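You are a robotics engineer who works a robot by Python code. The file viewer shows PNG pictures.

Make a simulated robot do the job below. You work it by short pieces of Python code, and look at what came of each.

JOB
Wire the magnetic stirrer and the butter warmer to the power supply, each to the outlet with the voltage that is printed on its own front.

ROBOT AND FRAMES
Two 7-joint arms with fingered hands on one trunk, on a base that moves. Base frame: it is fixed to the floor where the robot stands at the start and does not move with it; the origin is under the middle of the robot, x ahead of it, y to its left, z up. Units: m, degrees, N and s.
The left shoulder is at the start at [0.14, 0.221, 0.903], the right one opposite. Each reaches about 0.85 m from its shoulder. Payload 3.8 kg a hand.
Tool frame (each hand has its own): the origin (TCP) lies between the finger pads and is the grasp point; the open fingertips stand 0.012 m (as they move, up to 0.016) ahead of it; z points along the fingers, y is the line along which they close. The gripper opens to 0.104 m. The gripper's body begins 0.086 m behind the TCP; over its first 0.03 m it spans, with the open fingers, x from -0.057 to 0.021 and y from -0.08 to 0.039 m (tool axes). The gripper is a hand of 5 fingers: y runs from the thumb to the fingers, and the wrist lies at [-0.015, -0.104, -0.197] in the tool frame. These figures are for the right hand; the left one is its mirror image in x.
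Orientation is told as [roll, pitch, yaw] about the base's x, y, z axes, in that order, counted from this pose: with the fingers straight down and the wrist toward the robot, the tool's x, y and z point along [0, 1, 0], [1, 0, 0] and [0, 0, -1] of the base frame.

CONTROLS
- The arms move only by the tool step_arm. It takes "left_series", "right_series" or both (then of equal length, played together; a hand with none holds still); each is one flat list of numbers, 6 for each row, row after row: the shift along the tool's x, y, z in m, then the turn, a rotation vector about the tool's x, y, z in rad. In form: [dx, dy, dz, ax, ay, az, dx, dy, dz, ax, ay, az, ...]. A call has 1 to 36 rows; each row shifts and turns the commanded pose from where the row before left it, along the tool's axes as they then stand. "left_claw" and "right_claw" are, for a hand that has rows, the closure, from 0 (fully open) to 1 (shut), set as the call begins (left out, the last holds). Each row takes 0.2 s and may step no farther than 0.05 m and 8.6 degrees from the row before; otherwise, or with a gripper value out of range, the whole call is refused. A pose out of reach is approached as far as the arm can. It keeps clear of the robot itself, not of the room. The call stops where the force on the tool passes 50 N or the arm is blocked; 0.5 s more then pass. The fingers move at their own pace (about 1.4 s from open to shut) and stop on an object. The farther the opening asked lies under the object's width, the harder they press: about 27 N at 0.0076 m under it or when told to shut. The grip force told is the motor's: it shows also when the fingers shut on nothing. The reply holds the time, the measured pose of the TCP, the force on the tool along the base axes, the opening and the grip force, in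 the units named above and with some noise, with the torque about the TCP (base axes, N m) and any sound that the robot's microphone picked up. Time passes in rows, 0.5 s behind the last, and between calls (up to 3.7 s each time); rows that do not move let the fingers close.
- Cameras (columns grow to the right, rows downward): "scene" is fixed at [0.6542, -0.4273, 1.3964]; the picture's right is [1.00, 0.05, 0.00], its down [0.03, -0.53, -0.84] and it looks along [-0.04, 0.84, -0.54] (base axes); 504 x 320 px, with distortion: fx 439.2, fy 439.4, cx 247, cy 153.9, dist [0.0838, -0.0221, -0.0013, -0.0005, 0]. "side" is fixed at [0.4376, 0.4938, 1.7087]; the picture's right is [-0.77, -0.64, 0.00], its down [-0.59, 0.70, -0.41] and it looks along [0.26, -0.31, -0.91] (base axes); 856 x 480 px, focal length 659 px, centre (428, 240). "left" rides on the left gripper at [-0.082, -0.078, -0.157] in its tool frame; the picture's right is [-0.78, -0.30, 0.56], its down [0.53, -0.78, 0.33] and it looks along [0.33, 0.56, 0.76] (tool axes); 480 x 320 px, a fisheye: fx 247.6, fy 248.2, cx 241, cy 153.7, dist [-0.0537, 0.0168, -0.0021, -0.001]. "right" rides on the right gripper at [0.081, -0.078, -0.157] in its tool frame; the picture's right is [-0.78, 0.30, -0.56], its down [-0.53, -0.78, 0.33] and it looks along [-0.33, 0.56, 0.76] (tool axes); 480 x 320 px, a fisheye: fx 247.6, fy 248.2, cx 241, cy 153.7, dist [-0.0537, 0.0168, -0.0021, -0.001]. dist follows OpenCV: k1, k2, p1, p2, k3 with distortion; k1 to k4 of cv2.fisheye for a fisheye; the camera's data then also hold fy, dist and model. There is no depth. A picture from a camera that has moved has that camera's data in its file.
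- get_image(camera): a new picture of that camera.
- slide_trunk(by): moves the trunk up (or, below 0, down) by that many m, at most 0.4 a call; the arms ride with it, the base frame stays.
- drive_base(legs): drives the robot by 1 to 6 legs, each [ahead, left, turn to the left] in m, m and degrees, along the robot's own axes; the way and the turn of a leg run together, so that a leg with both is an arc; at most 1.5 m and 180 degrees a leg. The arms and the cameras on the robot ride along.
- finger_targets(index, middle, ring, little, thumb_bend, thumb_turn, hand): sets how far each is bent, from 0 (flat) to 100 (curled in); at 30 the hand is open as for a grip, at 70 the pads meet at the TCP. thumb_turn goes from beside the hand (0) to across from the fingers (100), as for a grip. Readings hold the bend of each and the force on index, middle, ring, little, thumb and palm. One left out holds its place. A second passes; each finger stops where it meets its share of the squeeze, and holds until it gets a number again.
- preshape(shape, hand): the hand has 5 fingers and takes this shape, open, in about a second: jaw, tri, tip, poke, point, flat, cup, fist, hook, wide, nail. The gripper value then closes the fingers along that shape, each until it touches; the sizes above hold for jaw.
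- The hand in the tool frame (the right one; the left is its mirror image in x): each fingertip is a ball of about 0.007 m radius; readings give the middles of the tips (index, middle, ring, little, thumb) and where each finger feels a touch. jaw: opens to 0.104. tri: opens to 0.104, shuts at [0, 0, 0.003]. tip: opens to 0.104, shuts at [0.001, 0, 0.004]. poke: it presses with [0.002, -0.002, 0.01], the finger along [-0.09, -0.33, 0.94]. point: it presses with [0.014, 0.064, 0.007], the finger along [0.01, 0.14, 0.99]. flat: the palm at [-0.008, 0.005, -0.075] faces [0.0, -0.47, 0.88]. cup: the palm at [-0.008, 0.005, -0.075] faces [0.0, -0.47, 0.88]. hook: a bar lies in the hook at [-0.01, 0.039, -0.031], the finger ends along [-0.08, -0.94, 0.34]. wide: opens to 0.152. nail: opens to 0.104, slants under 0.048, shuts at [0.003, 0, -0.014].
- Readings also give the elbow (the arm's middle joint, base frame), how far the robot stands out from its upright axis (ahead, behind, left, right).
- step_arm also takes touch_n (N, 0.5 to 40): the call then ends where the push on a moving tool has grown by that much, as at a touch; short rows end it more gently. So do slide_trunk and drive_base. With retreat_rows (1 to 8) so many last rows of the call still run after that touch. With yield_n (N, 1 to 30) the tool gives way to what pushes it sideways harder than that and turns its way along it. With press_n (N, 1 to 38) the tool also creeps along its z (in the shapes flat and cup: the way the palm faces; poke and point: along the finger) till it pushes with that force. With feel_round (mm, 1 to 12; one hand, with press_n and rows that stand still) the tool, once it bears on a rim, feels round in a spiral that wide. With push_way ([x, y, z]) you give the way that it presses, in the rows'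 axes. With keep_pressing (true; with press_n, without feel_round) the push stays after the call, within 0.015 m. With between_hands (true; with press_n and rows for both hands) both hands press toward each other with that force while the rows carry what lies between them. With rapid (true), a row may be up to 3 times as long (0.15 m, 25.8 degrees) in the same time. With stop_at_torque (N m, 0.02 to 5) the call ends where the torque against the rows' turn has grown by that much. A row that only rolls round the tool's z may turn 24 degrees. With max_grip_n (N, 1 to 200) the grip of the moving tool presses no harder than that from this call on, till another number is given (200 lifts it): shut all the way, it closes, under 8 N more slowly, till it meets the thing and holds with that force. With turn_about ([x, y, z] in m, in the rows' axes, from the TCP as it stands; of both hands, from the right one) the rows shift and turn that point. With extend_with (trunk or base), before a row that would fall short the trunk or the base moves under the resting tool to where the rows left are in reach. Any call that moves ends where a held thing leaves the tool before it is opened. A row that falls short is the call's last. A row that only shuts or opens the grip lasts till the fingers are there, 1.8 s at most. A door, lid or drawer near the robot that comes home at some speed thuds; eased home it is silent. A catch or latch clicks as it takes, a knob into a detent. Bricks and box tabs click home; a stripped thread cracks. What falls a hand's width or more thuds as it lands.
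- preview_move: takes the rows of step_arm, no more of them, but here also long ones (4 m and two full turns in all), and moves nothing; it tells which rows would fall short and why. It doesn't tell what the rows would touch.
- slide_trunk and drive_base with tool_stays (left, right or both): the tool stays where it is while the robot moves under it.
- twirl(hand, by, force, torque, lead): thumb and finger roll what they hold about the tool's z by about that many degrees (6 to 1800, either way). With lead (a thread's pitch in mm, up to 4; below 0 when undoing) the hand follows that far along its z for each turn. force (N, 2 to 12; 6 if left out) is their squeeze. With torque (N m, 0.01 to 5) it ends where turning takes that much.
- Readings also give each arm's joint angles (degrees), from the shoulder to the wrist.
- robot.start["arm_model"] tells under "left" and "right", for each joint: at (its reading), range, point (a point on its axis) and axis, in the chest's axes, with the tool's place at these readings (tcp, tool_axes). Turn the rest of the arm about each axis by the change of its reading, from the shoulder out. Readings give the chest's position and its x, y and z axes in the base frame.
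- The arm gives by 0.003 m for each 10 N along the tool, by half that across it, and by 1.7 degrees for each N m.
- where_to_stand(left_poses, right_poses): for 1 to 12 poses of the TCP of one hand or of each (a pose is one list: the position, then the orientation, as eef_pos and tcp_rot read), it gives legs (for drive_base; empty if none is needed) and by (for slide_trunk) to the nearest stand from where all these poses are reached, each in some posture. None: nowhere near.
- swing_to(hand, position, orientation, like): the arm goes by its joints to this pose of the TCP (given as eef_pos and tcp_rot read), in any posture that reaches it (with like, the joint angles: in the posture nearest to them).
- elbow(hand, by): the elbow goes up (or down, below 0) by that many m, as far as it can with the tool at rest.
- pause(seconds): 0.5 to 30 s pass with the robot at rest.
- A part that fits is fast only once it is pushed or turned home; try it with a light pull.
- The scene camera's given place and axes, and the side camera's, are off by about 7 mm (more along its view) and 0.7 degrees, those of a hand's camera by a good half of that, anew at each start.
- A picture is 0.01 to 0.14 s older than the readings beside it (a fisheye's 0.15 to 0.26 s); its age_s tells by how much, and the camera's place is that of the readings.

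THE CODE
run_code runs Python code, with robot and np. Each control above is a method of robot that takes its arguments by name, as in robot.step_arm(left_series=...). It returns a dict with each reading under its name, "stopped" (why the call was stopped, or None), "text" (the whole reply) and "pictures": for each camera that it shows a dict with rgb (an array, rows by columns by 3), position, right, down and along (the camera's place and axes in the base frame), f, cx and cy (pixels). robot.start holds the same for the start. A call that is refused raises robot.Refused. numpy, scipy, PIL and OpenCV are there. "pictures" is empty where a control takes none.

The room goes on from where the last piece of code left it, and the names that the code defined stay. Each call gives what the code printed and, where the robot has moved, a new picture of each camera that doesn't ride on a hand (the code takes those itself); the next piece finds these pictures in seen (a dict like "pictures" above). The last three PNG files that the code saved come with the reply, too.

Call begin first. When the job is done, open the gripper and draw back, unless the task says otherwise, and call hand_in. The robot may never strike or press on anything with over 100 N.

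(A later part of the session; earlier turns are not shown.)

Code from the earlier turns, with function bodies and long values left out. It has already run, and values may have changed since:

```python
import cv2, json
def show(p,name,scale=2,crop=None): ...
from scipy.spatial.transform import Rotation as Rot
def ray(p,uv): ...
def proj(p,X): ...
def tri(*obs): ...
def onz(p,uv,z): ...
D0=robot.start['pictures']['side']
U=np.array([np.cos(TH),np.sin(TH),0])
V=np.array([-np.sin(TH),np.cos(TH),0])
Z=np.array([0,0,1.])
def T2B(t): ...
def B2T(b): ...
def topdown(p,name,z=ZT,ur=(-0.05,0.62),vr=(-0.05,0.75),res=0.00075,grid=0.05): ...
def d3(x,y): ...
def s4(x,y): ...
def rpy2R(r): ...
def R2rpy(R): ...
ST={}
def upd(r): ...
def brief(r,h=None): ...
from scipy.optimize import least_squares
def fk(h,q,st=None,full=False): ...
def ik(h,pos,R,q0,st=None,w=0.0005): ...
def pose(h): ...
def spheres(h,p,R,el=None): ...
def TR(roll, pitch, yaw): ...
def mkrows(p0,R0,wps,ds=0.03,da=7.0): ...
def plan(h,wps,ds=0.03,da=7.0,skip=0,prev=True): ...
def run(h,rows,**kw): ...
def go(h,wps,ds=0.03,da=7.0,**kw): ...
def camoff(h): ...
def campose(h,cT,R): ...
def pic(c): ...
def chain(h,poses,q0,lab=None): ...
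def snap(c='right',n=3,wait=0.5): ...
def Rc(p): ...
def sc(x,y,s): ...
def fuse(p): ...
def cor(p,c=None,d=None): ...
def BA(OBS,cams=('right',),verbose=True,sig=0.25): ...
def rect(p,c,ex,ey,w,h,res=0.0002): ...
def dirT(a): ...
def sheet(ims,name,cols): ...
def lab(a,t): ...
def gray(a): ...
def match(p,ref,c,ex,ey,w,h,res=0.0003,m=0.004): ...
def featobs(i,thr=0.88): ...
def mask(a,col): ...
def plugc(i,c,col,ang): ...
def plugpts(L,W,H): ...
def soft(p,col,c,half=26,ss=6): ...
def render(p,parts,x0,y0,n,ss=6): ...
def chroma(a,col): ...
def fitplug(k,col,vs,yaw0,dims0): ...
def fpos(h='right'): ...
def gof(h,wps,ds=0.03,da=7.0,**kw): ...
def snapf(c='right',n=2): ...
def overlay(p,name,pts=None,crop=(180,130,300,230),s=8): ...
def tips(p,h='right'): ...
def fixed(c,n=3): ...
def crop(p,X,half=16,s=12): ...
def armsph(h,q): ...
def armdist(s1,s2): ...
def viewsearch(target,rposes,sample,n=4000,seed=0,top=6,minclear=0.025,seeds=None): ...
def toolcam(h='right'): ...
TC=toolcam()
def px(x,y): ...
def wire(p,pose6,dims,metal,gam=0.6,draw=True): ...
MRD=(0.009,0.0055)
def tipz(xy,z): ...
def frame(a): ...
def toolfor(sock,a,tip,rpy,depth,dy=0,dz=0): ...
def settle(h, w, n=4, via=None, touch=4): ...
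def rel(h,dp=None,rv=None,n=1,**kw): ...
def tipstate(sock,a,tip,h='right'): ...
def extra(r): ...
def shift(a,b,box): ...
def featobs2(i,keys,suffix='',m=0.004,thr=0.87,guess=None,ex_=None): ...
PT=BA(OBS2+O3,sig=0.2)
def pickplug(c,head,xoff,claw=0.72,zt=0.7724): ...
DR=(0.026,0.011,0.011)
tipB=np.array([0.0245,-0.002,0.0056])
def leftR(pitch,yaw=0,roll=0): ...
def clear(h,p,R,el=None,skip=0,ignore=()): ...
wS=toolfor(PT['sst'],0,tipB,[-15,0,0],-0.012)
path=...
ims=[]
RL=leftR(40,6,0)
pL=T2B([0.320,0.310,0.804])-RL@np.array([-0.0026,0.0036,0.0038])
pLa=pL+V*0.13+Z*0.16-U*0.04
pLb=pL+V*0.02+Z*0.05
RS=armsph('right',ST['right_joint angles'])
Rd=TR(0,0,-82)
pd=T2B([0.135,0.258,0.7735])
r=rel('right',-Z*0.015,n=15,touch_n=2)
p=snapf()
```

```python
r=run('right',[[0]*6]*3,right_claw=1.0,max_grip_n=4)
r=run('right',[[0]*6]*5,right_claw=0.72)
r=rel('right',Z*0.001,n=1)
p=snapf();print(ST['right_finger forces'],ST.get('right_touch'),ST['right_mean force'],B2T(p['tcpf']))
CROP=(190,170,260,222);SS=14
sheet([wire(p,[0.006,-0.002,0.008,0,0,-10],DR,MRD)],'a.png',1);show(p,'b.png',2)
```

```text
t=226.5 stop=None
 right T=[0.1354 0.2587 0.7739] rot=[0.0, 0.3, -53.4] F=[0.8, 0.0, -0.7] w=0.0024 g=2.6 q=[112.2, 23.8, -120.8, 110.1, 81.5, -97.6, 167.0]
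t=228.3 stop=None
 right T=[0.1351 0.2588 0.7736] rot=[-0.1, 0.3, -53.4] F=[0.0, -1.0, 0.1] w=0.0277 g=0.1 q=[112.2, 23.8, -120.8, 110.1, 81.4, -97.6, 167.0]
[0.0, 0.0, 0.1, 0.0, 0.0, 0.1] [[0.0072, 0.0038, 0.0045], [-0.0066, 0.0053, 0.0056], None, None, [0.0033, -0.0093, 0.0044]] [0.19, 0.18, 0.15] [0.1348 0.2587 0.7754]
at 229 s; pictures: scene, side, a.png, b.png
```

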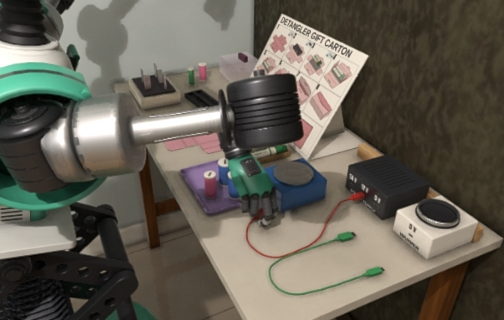

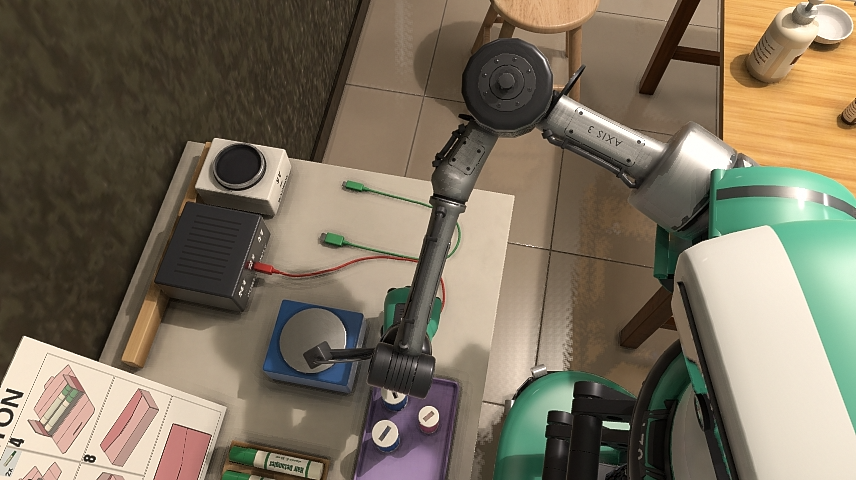

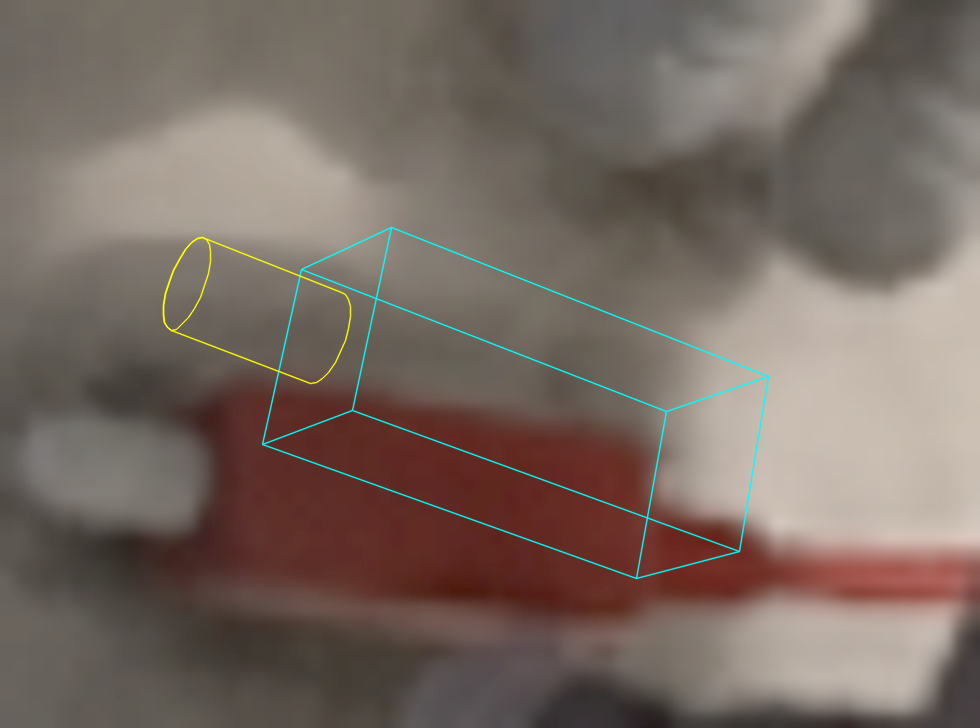

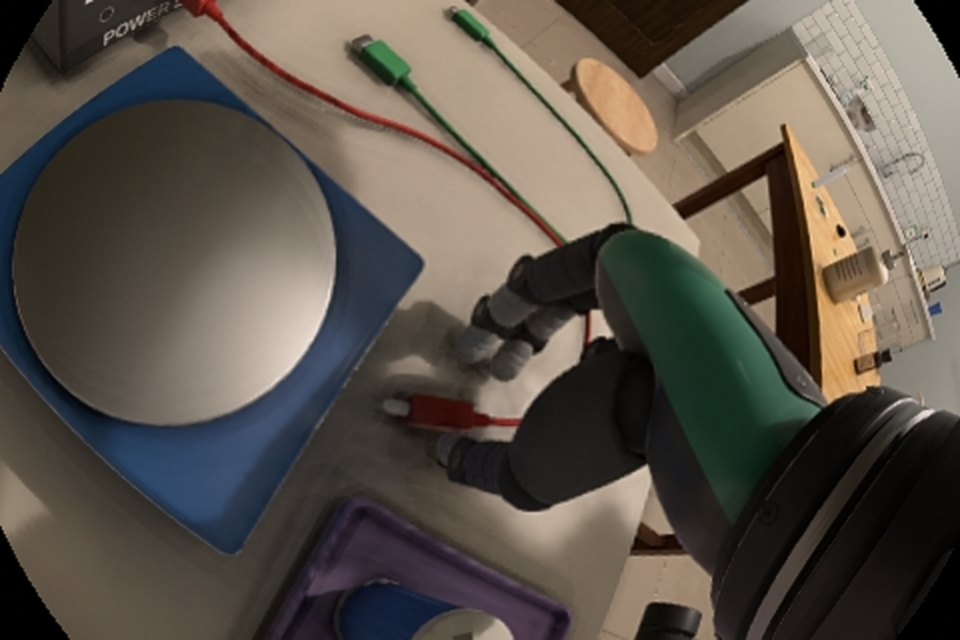

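```python
def fitinhand(p,col,x0,dims,free=(0,1,5),occl=None):
    a=p['rgb'][CROP[1]:CROP[1]+72,CROP[0]:CROP[0]+72].astype(np.float32);m=chroma(a,col)
    b,cn=plugpts(*dims)
    def full(x): y=np.array(x0,float);y[list(free)]=x;return y
    w=np.ones((72,72)) if occl is None else occl
    def f(x):
        y=full(x);R=Rot.from_euler('xyz',y[3:],degrees=True).as_matrix();c=y[:3]/1000
        return ((render(TC,[c+b@R.T,c+cn@R.T],CROP[0],CROP[1],72)-m)*w).ravel()
    s=least_squares(f,np.array(x0,float)[list(free)],jac=lambda x:np.array([(f(x+d)-f(x-d))/0.6 for d in np.eye(len(free))*0.3]).T,max_nfev=20)
    y=full(s.x);y[:3]/=1000;return y
y=fitinhand(p,'r',[9,-10,8.5,0,0,-24],DR);print(y)
i1=wire(p,y,DR,MRD)
t,R=p['tcpf'],p['Rf'];Rn=R@Rot.from_euler('z',y[5],degrees=True).as_matrix();tn=t+R@[y[0],y[1],0]+Rn@[0.0,0.005,0]
print(B2T(tn),R2rpy(Rn))
r=rel('right',tn-t,Rot.from_matrix(Rn@R.T).as_rotvec(),n=8,touch_n=3);extra(r)
p=snapf();y=fitinhand(p,'r',[0,-5,8.5,0,0,0],DR);print(y,B2T(p['tcpf']))
sheet([i1,wire(p,y,DR,MRD)],'a.png',2);show(p,'b.png',2)
```

```text
[  0.0078  -0.0099   0.0085   0.       0.     -19.8849]
[0.1435 0.2651 0.7755] [  0.0226   0.353  -33.4981]
None | right joints allow a turn about the tool's z of: [30.0, -100.0]
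[ 0.0014 -0.0059  0.0085  0.      0.      0.4838] [0.1433 0.2643 0.7756]
at 232 s; pictures: scene, side, a.png, b.png
```

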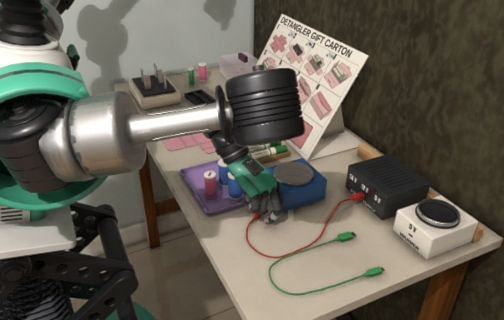

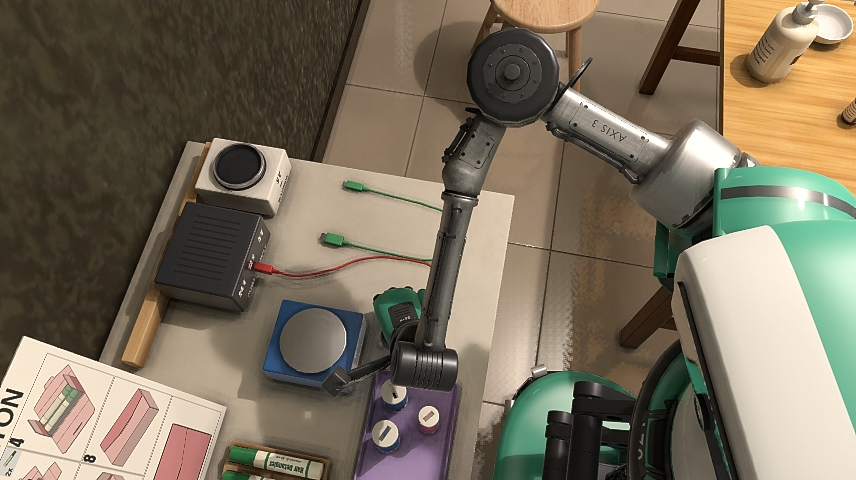

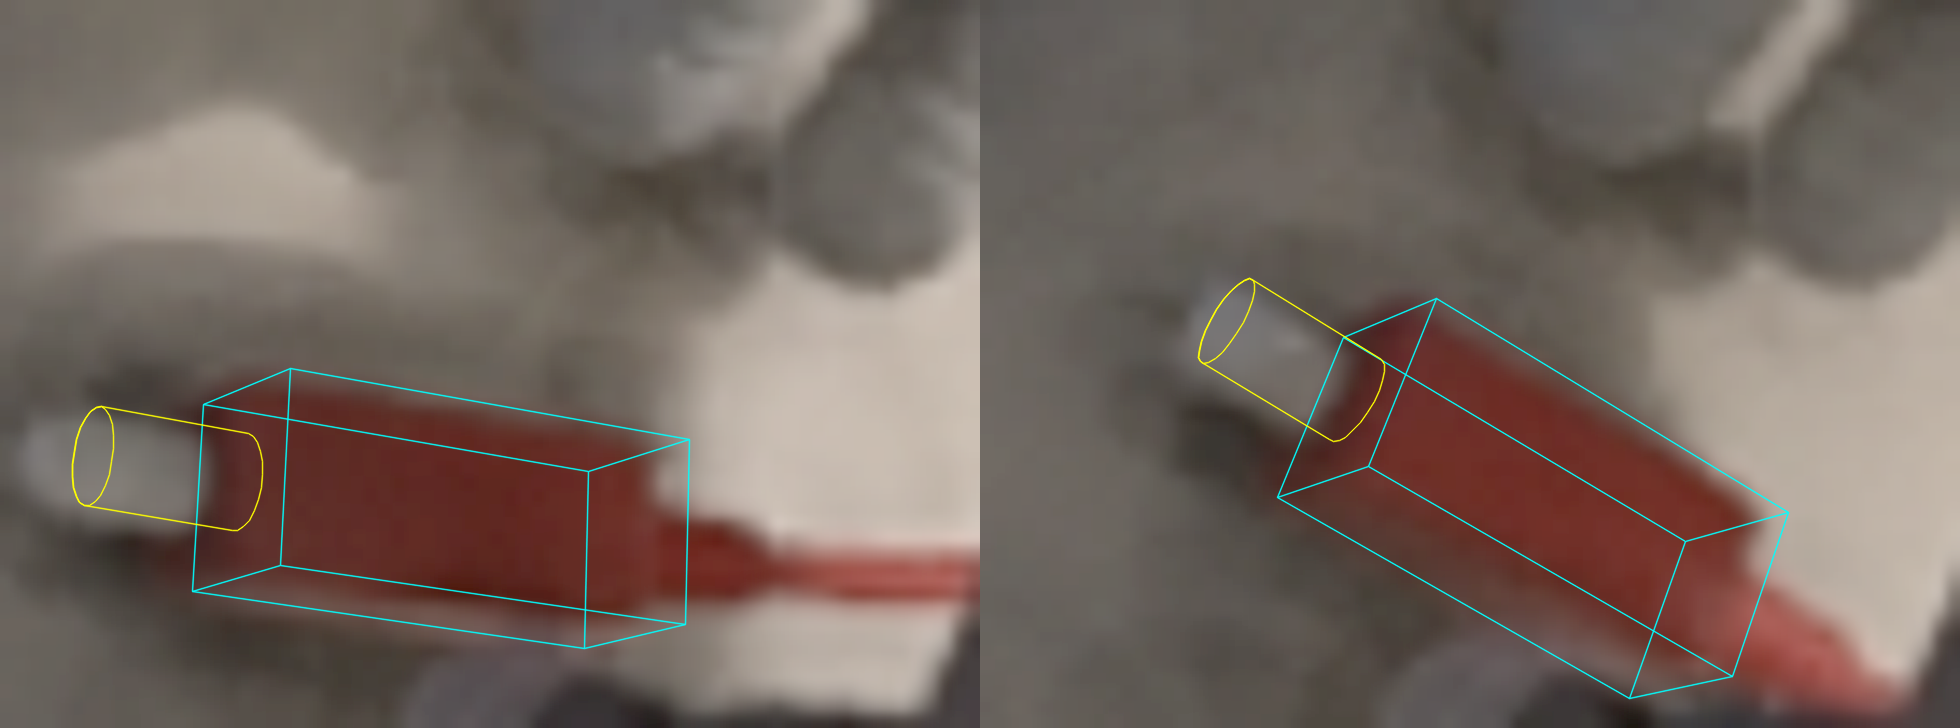

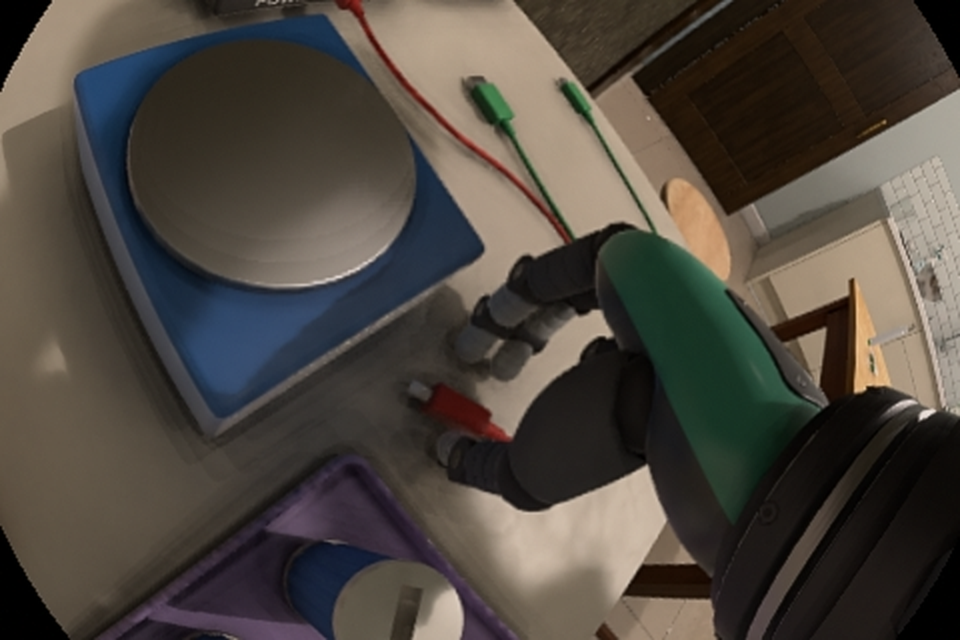

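```python
r=run('right',[[0.002,-0.003,0.001,0,0,0],[0,0,0.001,0,0,0],[0,0,0.001,0,0,0]])
pre=snapf();y=fitinhand(pre,'r',[0,-3,6,0,0,0],DR);print(y,B2T(pre['tcpf']),ST['right_mean force'])
r=run('right',[[0]*6]*7,right_claw=1.0,max_grip_n=6)
print(r['right_finger forces'],r.get('right_touch'))
r=run('right',[[0]*6]*4,right_claw=1.0,max_grip_n=22)
print(r['right_finger forces'],r.get('right_touch'),r['right_fingertips'])
G2=snapf();print(B2T(G2['tcpf']))
r=rel('right',Z*0.02-U*0.005,n=6)
wS=toolfor(PT['sst'],0,np.array([0.0225,-0.001,0.0056]),[-15,0,0],-0.03)
r=go('right',[(wS[0]+Z*0.005,wS[1])],ds=0.004,da=2,touch_n=4)
p=snapf();print(ST['right_finger forces'],ST.get('right_touch'))
m=[0.0005,-0.001,0.0056,0,0,0]
sheet([wire(pre,y,DR,MRD)]+[wire(a,m,DR,MRD) for a in(G2,p)],'a.png',2)
```

```text
t=232.6 stop=None
 right T=[0.143  0.2688 0.7738] rot=[-0.2, -0.1, -33.6] F=[-0.5, 0.3, -0.1] w=0.0277 g=0.1 q=[114.0, 24.1, -123.0, 115.2, 71.1, -93.3, 154.2]
[-0.0004 -0.002   0.006   0.      0.     -0.4517] [0.1429 0.2694 0.7733] [-0.57, -0.05, -0.35]
t=235.5 stop=None
 right T=[0.143  0.2689 0.7738] rot=[-0.2, -0.1, -33.6] F=[0.0, 0.1, -0.1] w=0.0065 g=6.2 q=[114.0, 24.1, -123.0, 115.2, 71.1, -93.3, 154.2]
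[4.1, 2.7, 0.1, 0.0, 6.8, 0.1] [[0.009, 0.0054, 0.0041], [-0.0085, 0.0064, 0.0043], None, None, [0.0001, -0.0068, 0.0032]]
t=236.4 stop=None
 right T=[0.143  0.2689 0.7738] rot=[-0.2, -0.1, -33.6] F=[-0.5, -0.2, 0.4] w=0.0051 g=21.6 q=[114.0, 24.1, -123.0, 115.2, 71.1, -93.3, 154.2]
[11.9, 9.8, 0.0, 0.1, 21.7, 0.0] [[0.0098, 0.0041, 0.0051], [-0.0109, 0.0055, 0.0032], None, None, [0.0006, -0.0065, 0.0026]] [[0.0114, 0.0097, 0.0045], [-0.0096, 0.0095, 0.0028], [-0.0255, -0.0045, -0.0652], [-0.0374, -0.0051, -0.0702], [-0.0002, -0.0127, 0.0027]]
[0.1429 0.2694 0.7733]
t=242.3 stop=None
 right T=[0.1344 0.3034 0.7999] rot=[-0.1, 15.1, -61.0] F=[0.5, -0.4, -0.2] w=0.0024 g=21.9 q=[112.3, 28.5, -113.0, 111.0, 88.5, -91.7, 170.0]
[13.2, 6.1, 0.0, 0.0, 18.6, 0.1] [[0.0048, 0.0076, 0.0038], [-0.0065, 0.0046, 0.0056], None, None, [0.0016, -0.0052, 0.0026]]
at 243 s; pictures: scene, side, a.png
```

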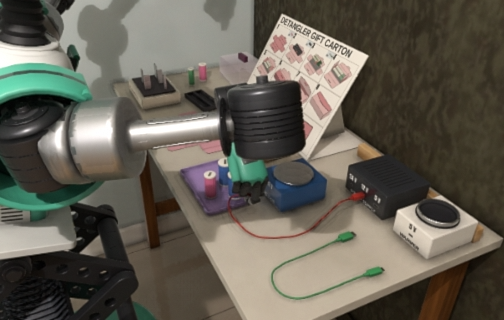

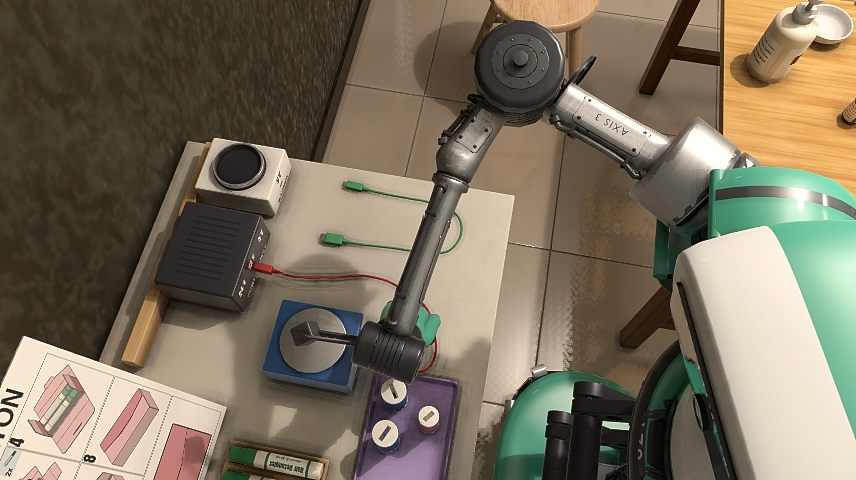

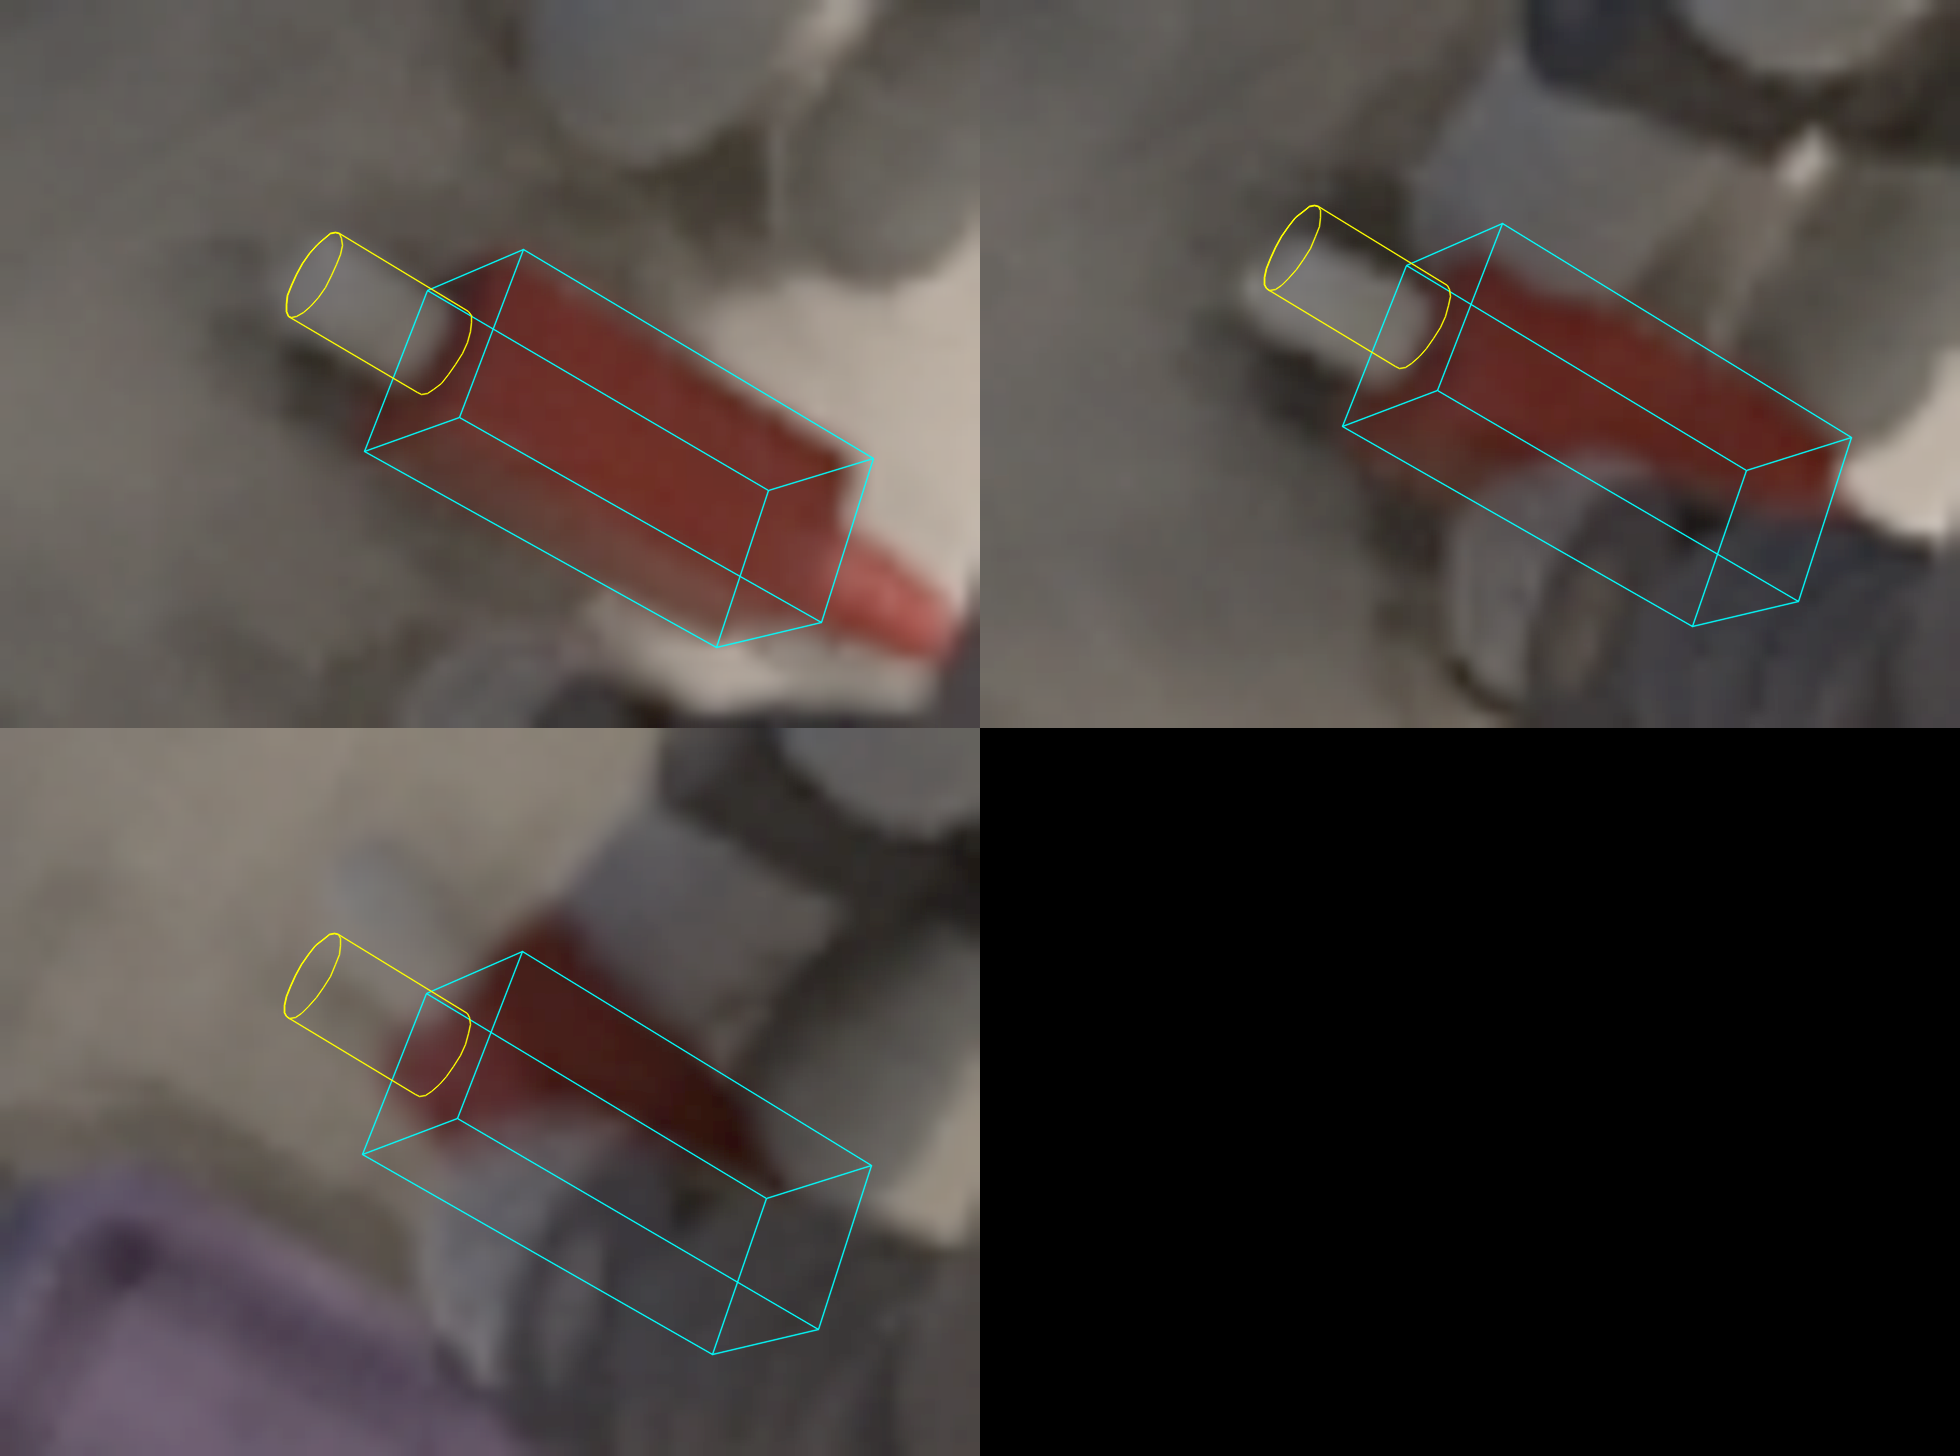

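```python
ims=[]
def glance(t):
    p=pic('right');ims.append(lab(cv2.resize(wire(p,m,DR,MRD,0.5),None,fx=0.6,fy=0.6),t));print(t,ST['right_grasp_force'],ST['right_finger forces'],ST.get('right_touch'),ST['right_fingertips'][:2],ST['right_fingertips'][4],ST['right_bend'])
upd(robot.pause(seconds=2));glance('22')
for gN in(14,9,5):
    upd(robot.step_arm(right_series=[0]*30,right_claw=1.0,max_grip_n=gN));glance(gN)
sheet(ims,'a.png',2)
```

```text
22 21.9 [11.4, 10.2, 0.1, 0.1, 21.4, 0.0] [[0.0074, 0.0042, 0.0036], [-0.0102, 0.0069, 0.0033], None, None, [-0.0034, -0.0067, 0.0033]] [[0.0068, 0.0081, 0.0033], [-0.0099, 0.0103, 0.0025]] [-0.0039, -0.0109, 0.0038] [70.0, 69.0, 100.0, 100.0, 67.0, 100.0]
14 14.3 [5.7, 6.7, 0.0, 0.0, 12.4, 0.0] [[0.0088, 0.0058, 0.0045], [-0.009, 0.005, 0.0032], None, None, [0.0001, -0.0057, 0.0032]] [[0.0089, 0.0077, 0.0044], [-0.0096, 0.0099, 0.003]] [0.0002, -0.0109, 0.0029] [68.0, 69.0, 100.0, 100.0, 68.0, 100.0]
9 9.2 [3.7, 4.5, 0.0, 0.1, 8.1, 0.0] [[0.0093, 0.0064, 0.0035], [-0.0092, 0.0053, 0.0026], None, None, [0.0002, -0.0059, 0.0028]] [[0.0089, 0.0077, 0.0044], [-0.0096, 0.0099, 0.003]] [0.0002, -0.0109, 0.0029] [68.0, 68.0, 100.0, 100.0, 68.0, 100.0]
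5 5.2 [2.3, 2.5, 0.1, 0.1, 4.8, 0.0] [[0.0092, 0.0065, 0.0047], [-0.0084, 0.0064, 0.0033], None, None, [0.0002, -0.0057, 0.0033]] [[0.0089, 0.0077, 0.0044], [-0.009, 0.0099, 0.0041]] [-0.0002, -0.0116, 0.0029] [69.0, 68.0, 100.0, 100.0, 68.0, 100.0]
at 249 s; pictures: scene, side, a.png
```

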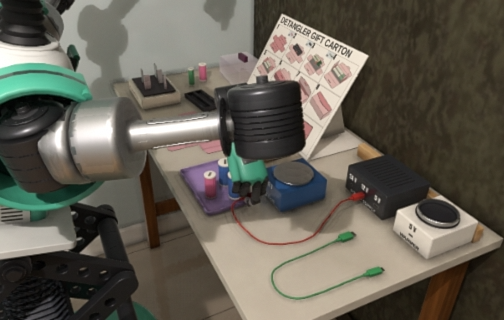

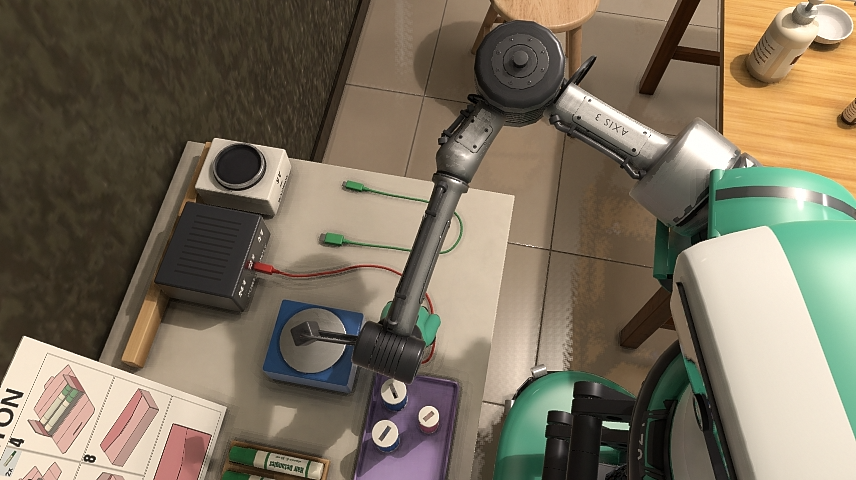

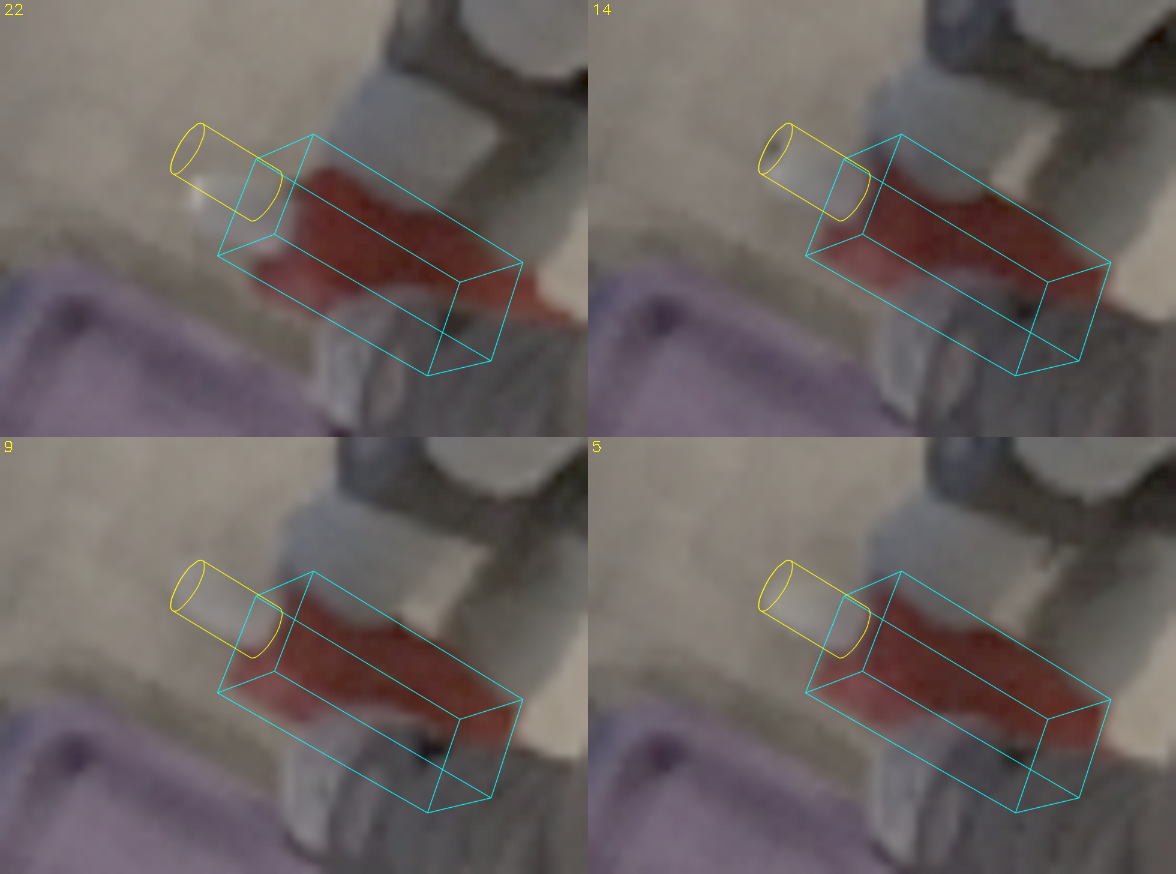

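```python
upd(robot.step_arm(right_series=[0]*30,right_claw=1.0,max_grip_n=12))
rows=plan('left',[(pLa,RL),(pLb,RL)])
r=run('left',rows[:len(rows)-5]);
r=run('left',rows[len(rows)-5:],touch_n=4);brief(r)
ims=[];glance('12');upd(robot.pause(seconds=1));glance('12');sheet(ims,'a.png',2)
pl=snap('left');show(pl,'b.png',2)
```

```text
rows 21 clear (0.0277, 'stir', 0) ikerr 0.0 q [ 82.  18. -70.  53. 110. -60.  27.]
every row is in reach
left fingertips at the last pose, as now bent (base frame): [[0.771, 0.458, 0.856], [0.772, 0.506, 0.875], [0.763, 0.522, 0.867], [0.758, 0.534, 0.861], [0.776, 0.494, 0.882]]
t=253.9 stop=None
 left T=[0.2871 0.4266 0.9484] rot=[-56.1, 22.8, 4.9] F=[0.6, 0.9, 0.0] w=0.0 g=0.0 q=[85.7, 36.9, -66.5, 74.2, 113.1, -67.6, 35.1]
t=259.8 stop=None
 left T=[0.3204 0.3368 0.8556] rot=[-56.0, 22.7, 5.0] F=[-0.8, 1.3, -0.1] w=0.0 g=0.0 q=[82.1, 17.6, -70.5, 53.5, 110.0, -60.2, 27.1]
t=259.8 stop=None
 left T=[0.3204 0.3368 0.8556] rot=[-56.0, 22.7, 5.0] F=[-0.8, 1.3, -0.1] w=0.0 g=0.0 q=[82.1, 17.6, -70.5, 53.5, 110.0, -60.2, 27.1]
 right T=[0.1345 0.3032 0.7999] rot=[-0.1, 15.0, -60.7] F=[0.2, -0.2, 0.6] w=0.0042 g=11.9 q=[112.3, 28.5, -113.0, 111.0, 88.5, -91.7, 170.0]
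12 11.9 [5.1, 5.6, 0.1, 0.0, 10.6, 0.1] [[0.0084, 0.0061, 0.0042], [-0.0088, 0.0053, 0.0025], None, None, [-0.0005, -0.0064, 0.0028]] [[0.0088, 0.0072, 0.0047], [-0.0084, 0.0096, 0.0033]] [-0.0001, -0.0115, 0.0023] [69.0, 69.0, 100.0, 100.0, 68.0, 100.0]
12 12.0 [5.1, 5.6, 0.0, 0.0, 10.6, 0.0] [[0.0091, 0.0061, 0.0034], [-0.0089, 0.0051, 0.0027], None, None, [0.0, -0.0058, 0.0038]] [[0.0088, 0.0072, 0.0047], [-0.0084, 0.0096, 0.0033]] [-0.0001, -0.0115, 0.0023] [69.0, 69.0, 100.0, 100.0, 68.0, 100.0]
at 261 s; pictures: scene, side, a.png, b.png
```

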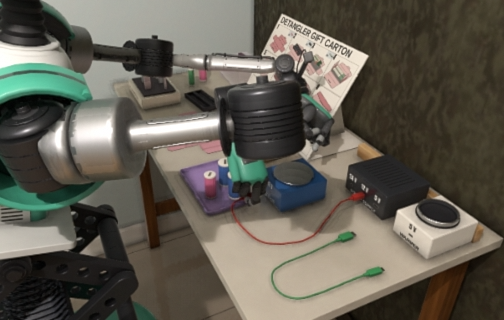

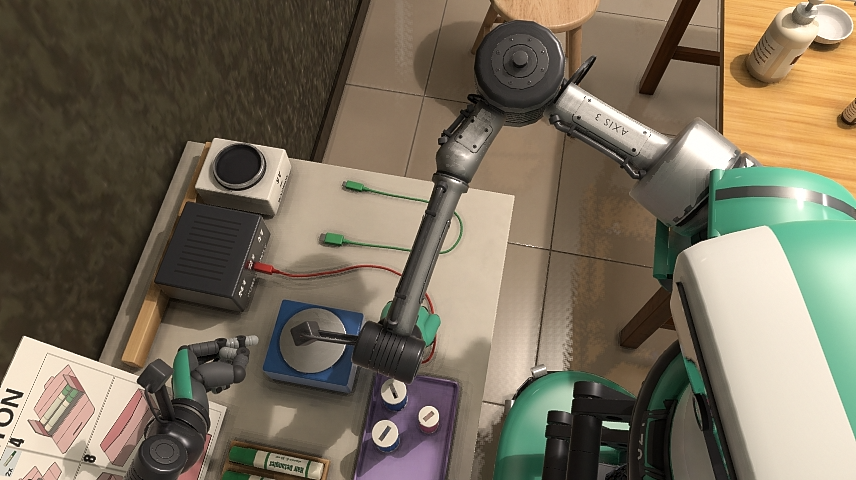

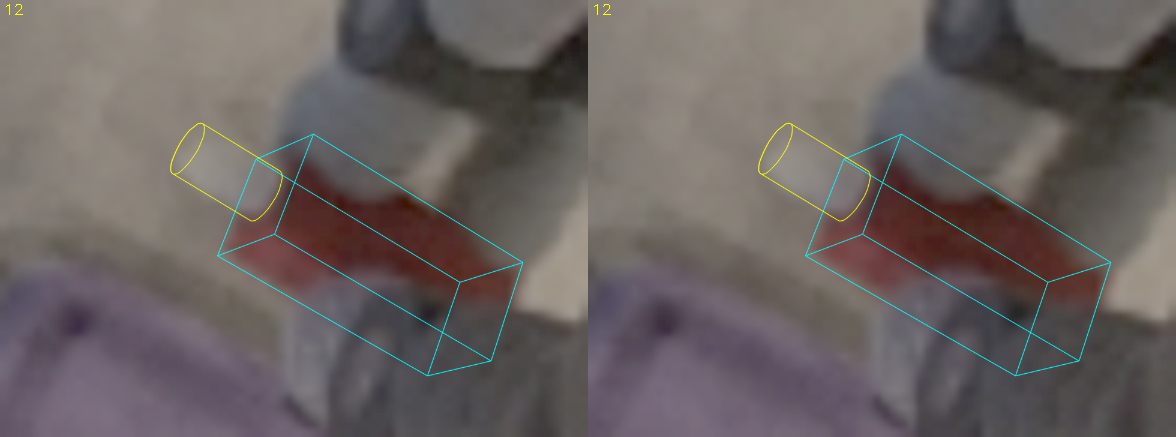

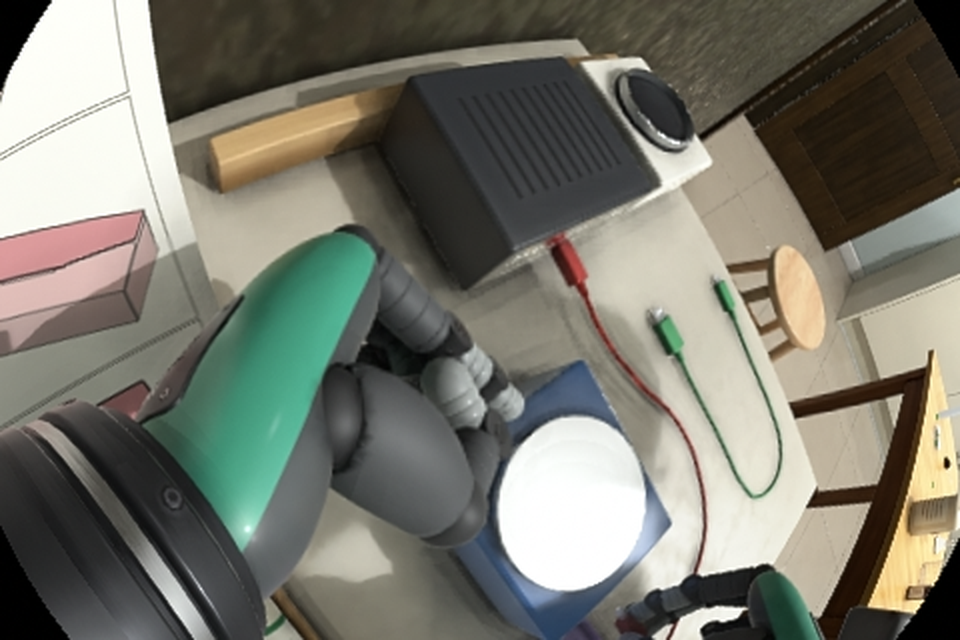

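```python
r=go('left',[(pL+U*0.002-V*0.002,RL)],ds=0.004,touch_n=3);extra(r);print(r['left_finger forces'])
if not r['stopped']:
    r=rel('left',-U*0.014,n=20,touch_n=2);extra(r);brief(r,'left')
    r=robot.pause(seconds=0.5);upd(r);print(r['left_mean force'],r['left_finger forces'],r.get('left_touch'))
    t,R=pose('left');print(B2T(t+R@r['left_fingertips'][0]))
pl=snap('left');show(pl,'b.png',2)
sd=fixed('side');print('stir',shift(D0,sd,(275,295,300,320)),shift(D0,sd,(300,378,350,398)))
```

```text
t=264.6 stop=None
 left T=[0.3179 0.3135 0.8054] rot=[-56.2, 22.8, 5.4] F=[0.1, 0.0, -0.4] w=0.0 g=0.2 q=[78.1, 11.7, -70.0, 45.8, 108.7, -57.2, 22.2]
None | left joints allow a turn about the tool's z of: [30.0, -40.0]
[0.0, 0.0, 0.0, 0.1, 0.0, 0.0]
stopped in row 10 (left hand): the force on the tool changed by as much as was asked; the commanded pose now lies on the row's line, as far along as the tool got | left joints allow a turn about the tool's z of: [30.0, -50.0] / stopped in row 10 (left hand): the force on the tool changed by as much as was asked; the commanded pose now lies on the row's line, as far along as the tool got
t=267.1 stop=stopped in row 10 (left hand): the force on the tool changed by as much as was asked; the commanded pose now lies on the row's line, as far along as the tool got
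 left T=[0.3136 0.3138 0.8048] rot=[-56.2, 22.8, 5.4] F=[0.9, -0.2, 0.4] w=0.0 g=0.0 q=[77.7, 13.0, -70.2, 48.4, 108.2, -56.6, 23.5]
[0.57, 0.74, 0.02] [0.8, 0.0, 0.0, 0.1, 0.0, 0.1] [[-0.0019, -0.0042, 0.0072], None, None, None, None]
[0.3131 0.3101 0.8044]
stir (array([ 0.07, -0.17], dtype=float32), 0.951) (array([21.17,  4.07], dtype=float32), 0.883)
at 268 s; pictures: scene, side, b.png
```

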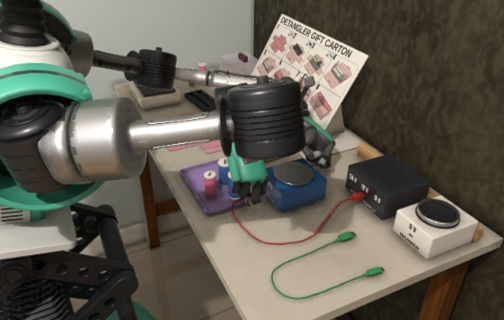

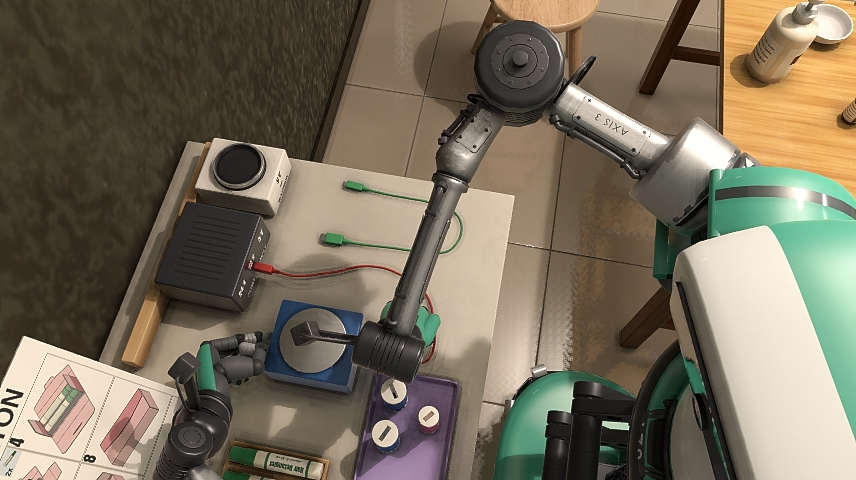

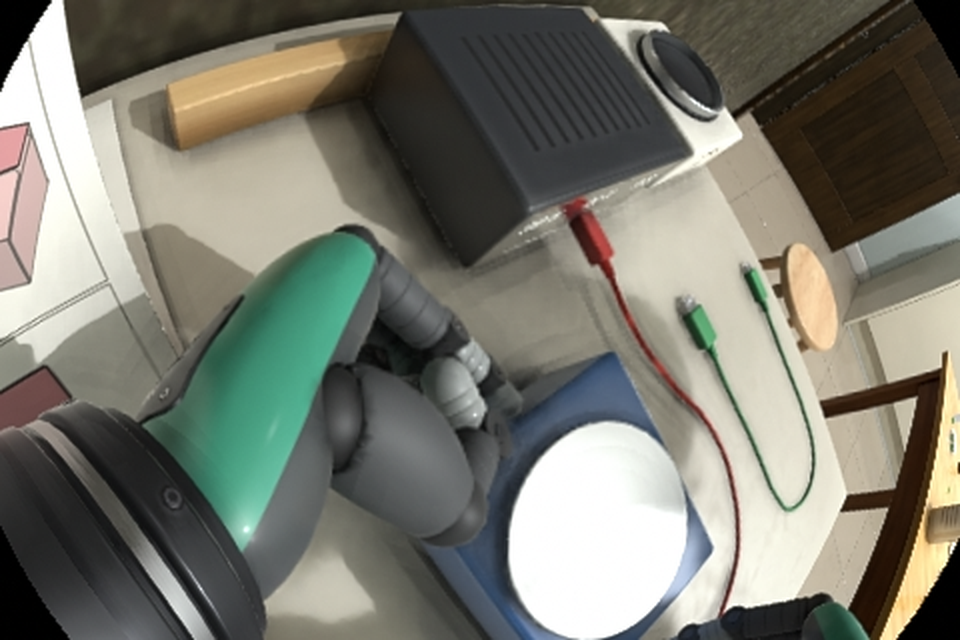

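```python
tipB=np.array([0.0219,-0.0005,0.0068]);sst=T2B([0.1866,0.3063,0.7886])
wS=toolfor(sst,0,tipB,[-15,0,1],-0.008)
est=settle('right',wS,5,-U*0.016)
ims=[];glance('pre');print(ST['left_mean force'],ST['right_joint angles'])
r=rel('right',U*0.013,n=20,touch_n=3.5);extra(r)
tipstate(sst,0,tipB);print(ST['left_mean force']);glance('touch');sheet(ims,'a.png',2)
```

```text
errs mm [[0.0, 0.0, 0.0], [-0.6, -0.0, -0.8], [-1.4, -0.3, -0.6], [-0.5, 0.3, -0.2], [-1.3, -1.0, -0.5], [-0.5, 0.3, 0.1]] est-target [0.04 0.09 0.08] rot err [-0.19  0.07  0.06]
pre 12.4 [4.8, 6.3, 0.1, 0.1, 11.0, 0.0] [[0.0086, 0.0073, 0.0037], [-0.0086, 0.0058, 0.0034], None, None, [-0.0009, -0.0057, 0.0032]] [[0.0082, 0.0079, 0.0038], [-0.0091, 0.0095, 0.0029]] [-0.0001, -0.0115, 0.0023] [68.0, 69.0, 100.0, 100.0, 68.0, 100.0]
[2.47, 0.91, -0.39] [111.3, 27.1, -112.9, 106.2, 87.5, -91.4, 166.2]
None | right joints allow a turn about the tool's z of: [40.0, -130.0]
tip(depth,right,down) mm [ 3.4 -1.6 -0.5] F [-2.2 -0.9  0.5] fing [3.8, 5.6, 0.0, 0.1, 10.6, 0.0] [[0.0086, 0.0054, 0.0046], [-0.0111, 0.0074, 0.0038], None, None, [-0.0011, -0.0056, 0.0029]]
[1.99, 0.71, -0.63]
touch 11.3 [3.8, 5.6, 0.0, 0.1, 10.6, 0.0] [[0.0086, 0.0054, 0.0046], [-0.0111, 0.0074, 0.0038], None, None, [-0.0011, -0.0056, 0.0029]] [[0.0088, 0.0077, 0.0041], [-0.0101, 0.0096, 0.0021]] [-0.0014, -0.0107, 0.0028] [69.0, 69.0, 100.0, 100.0, 68.0, 100.0]
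at 281 s; pictures: scene, side, a.png
```

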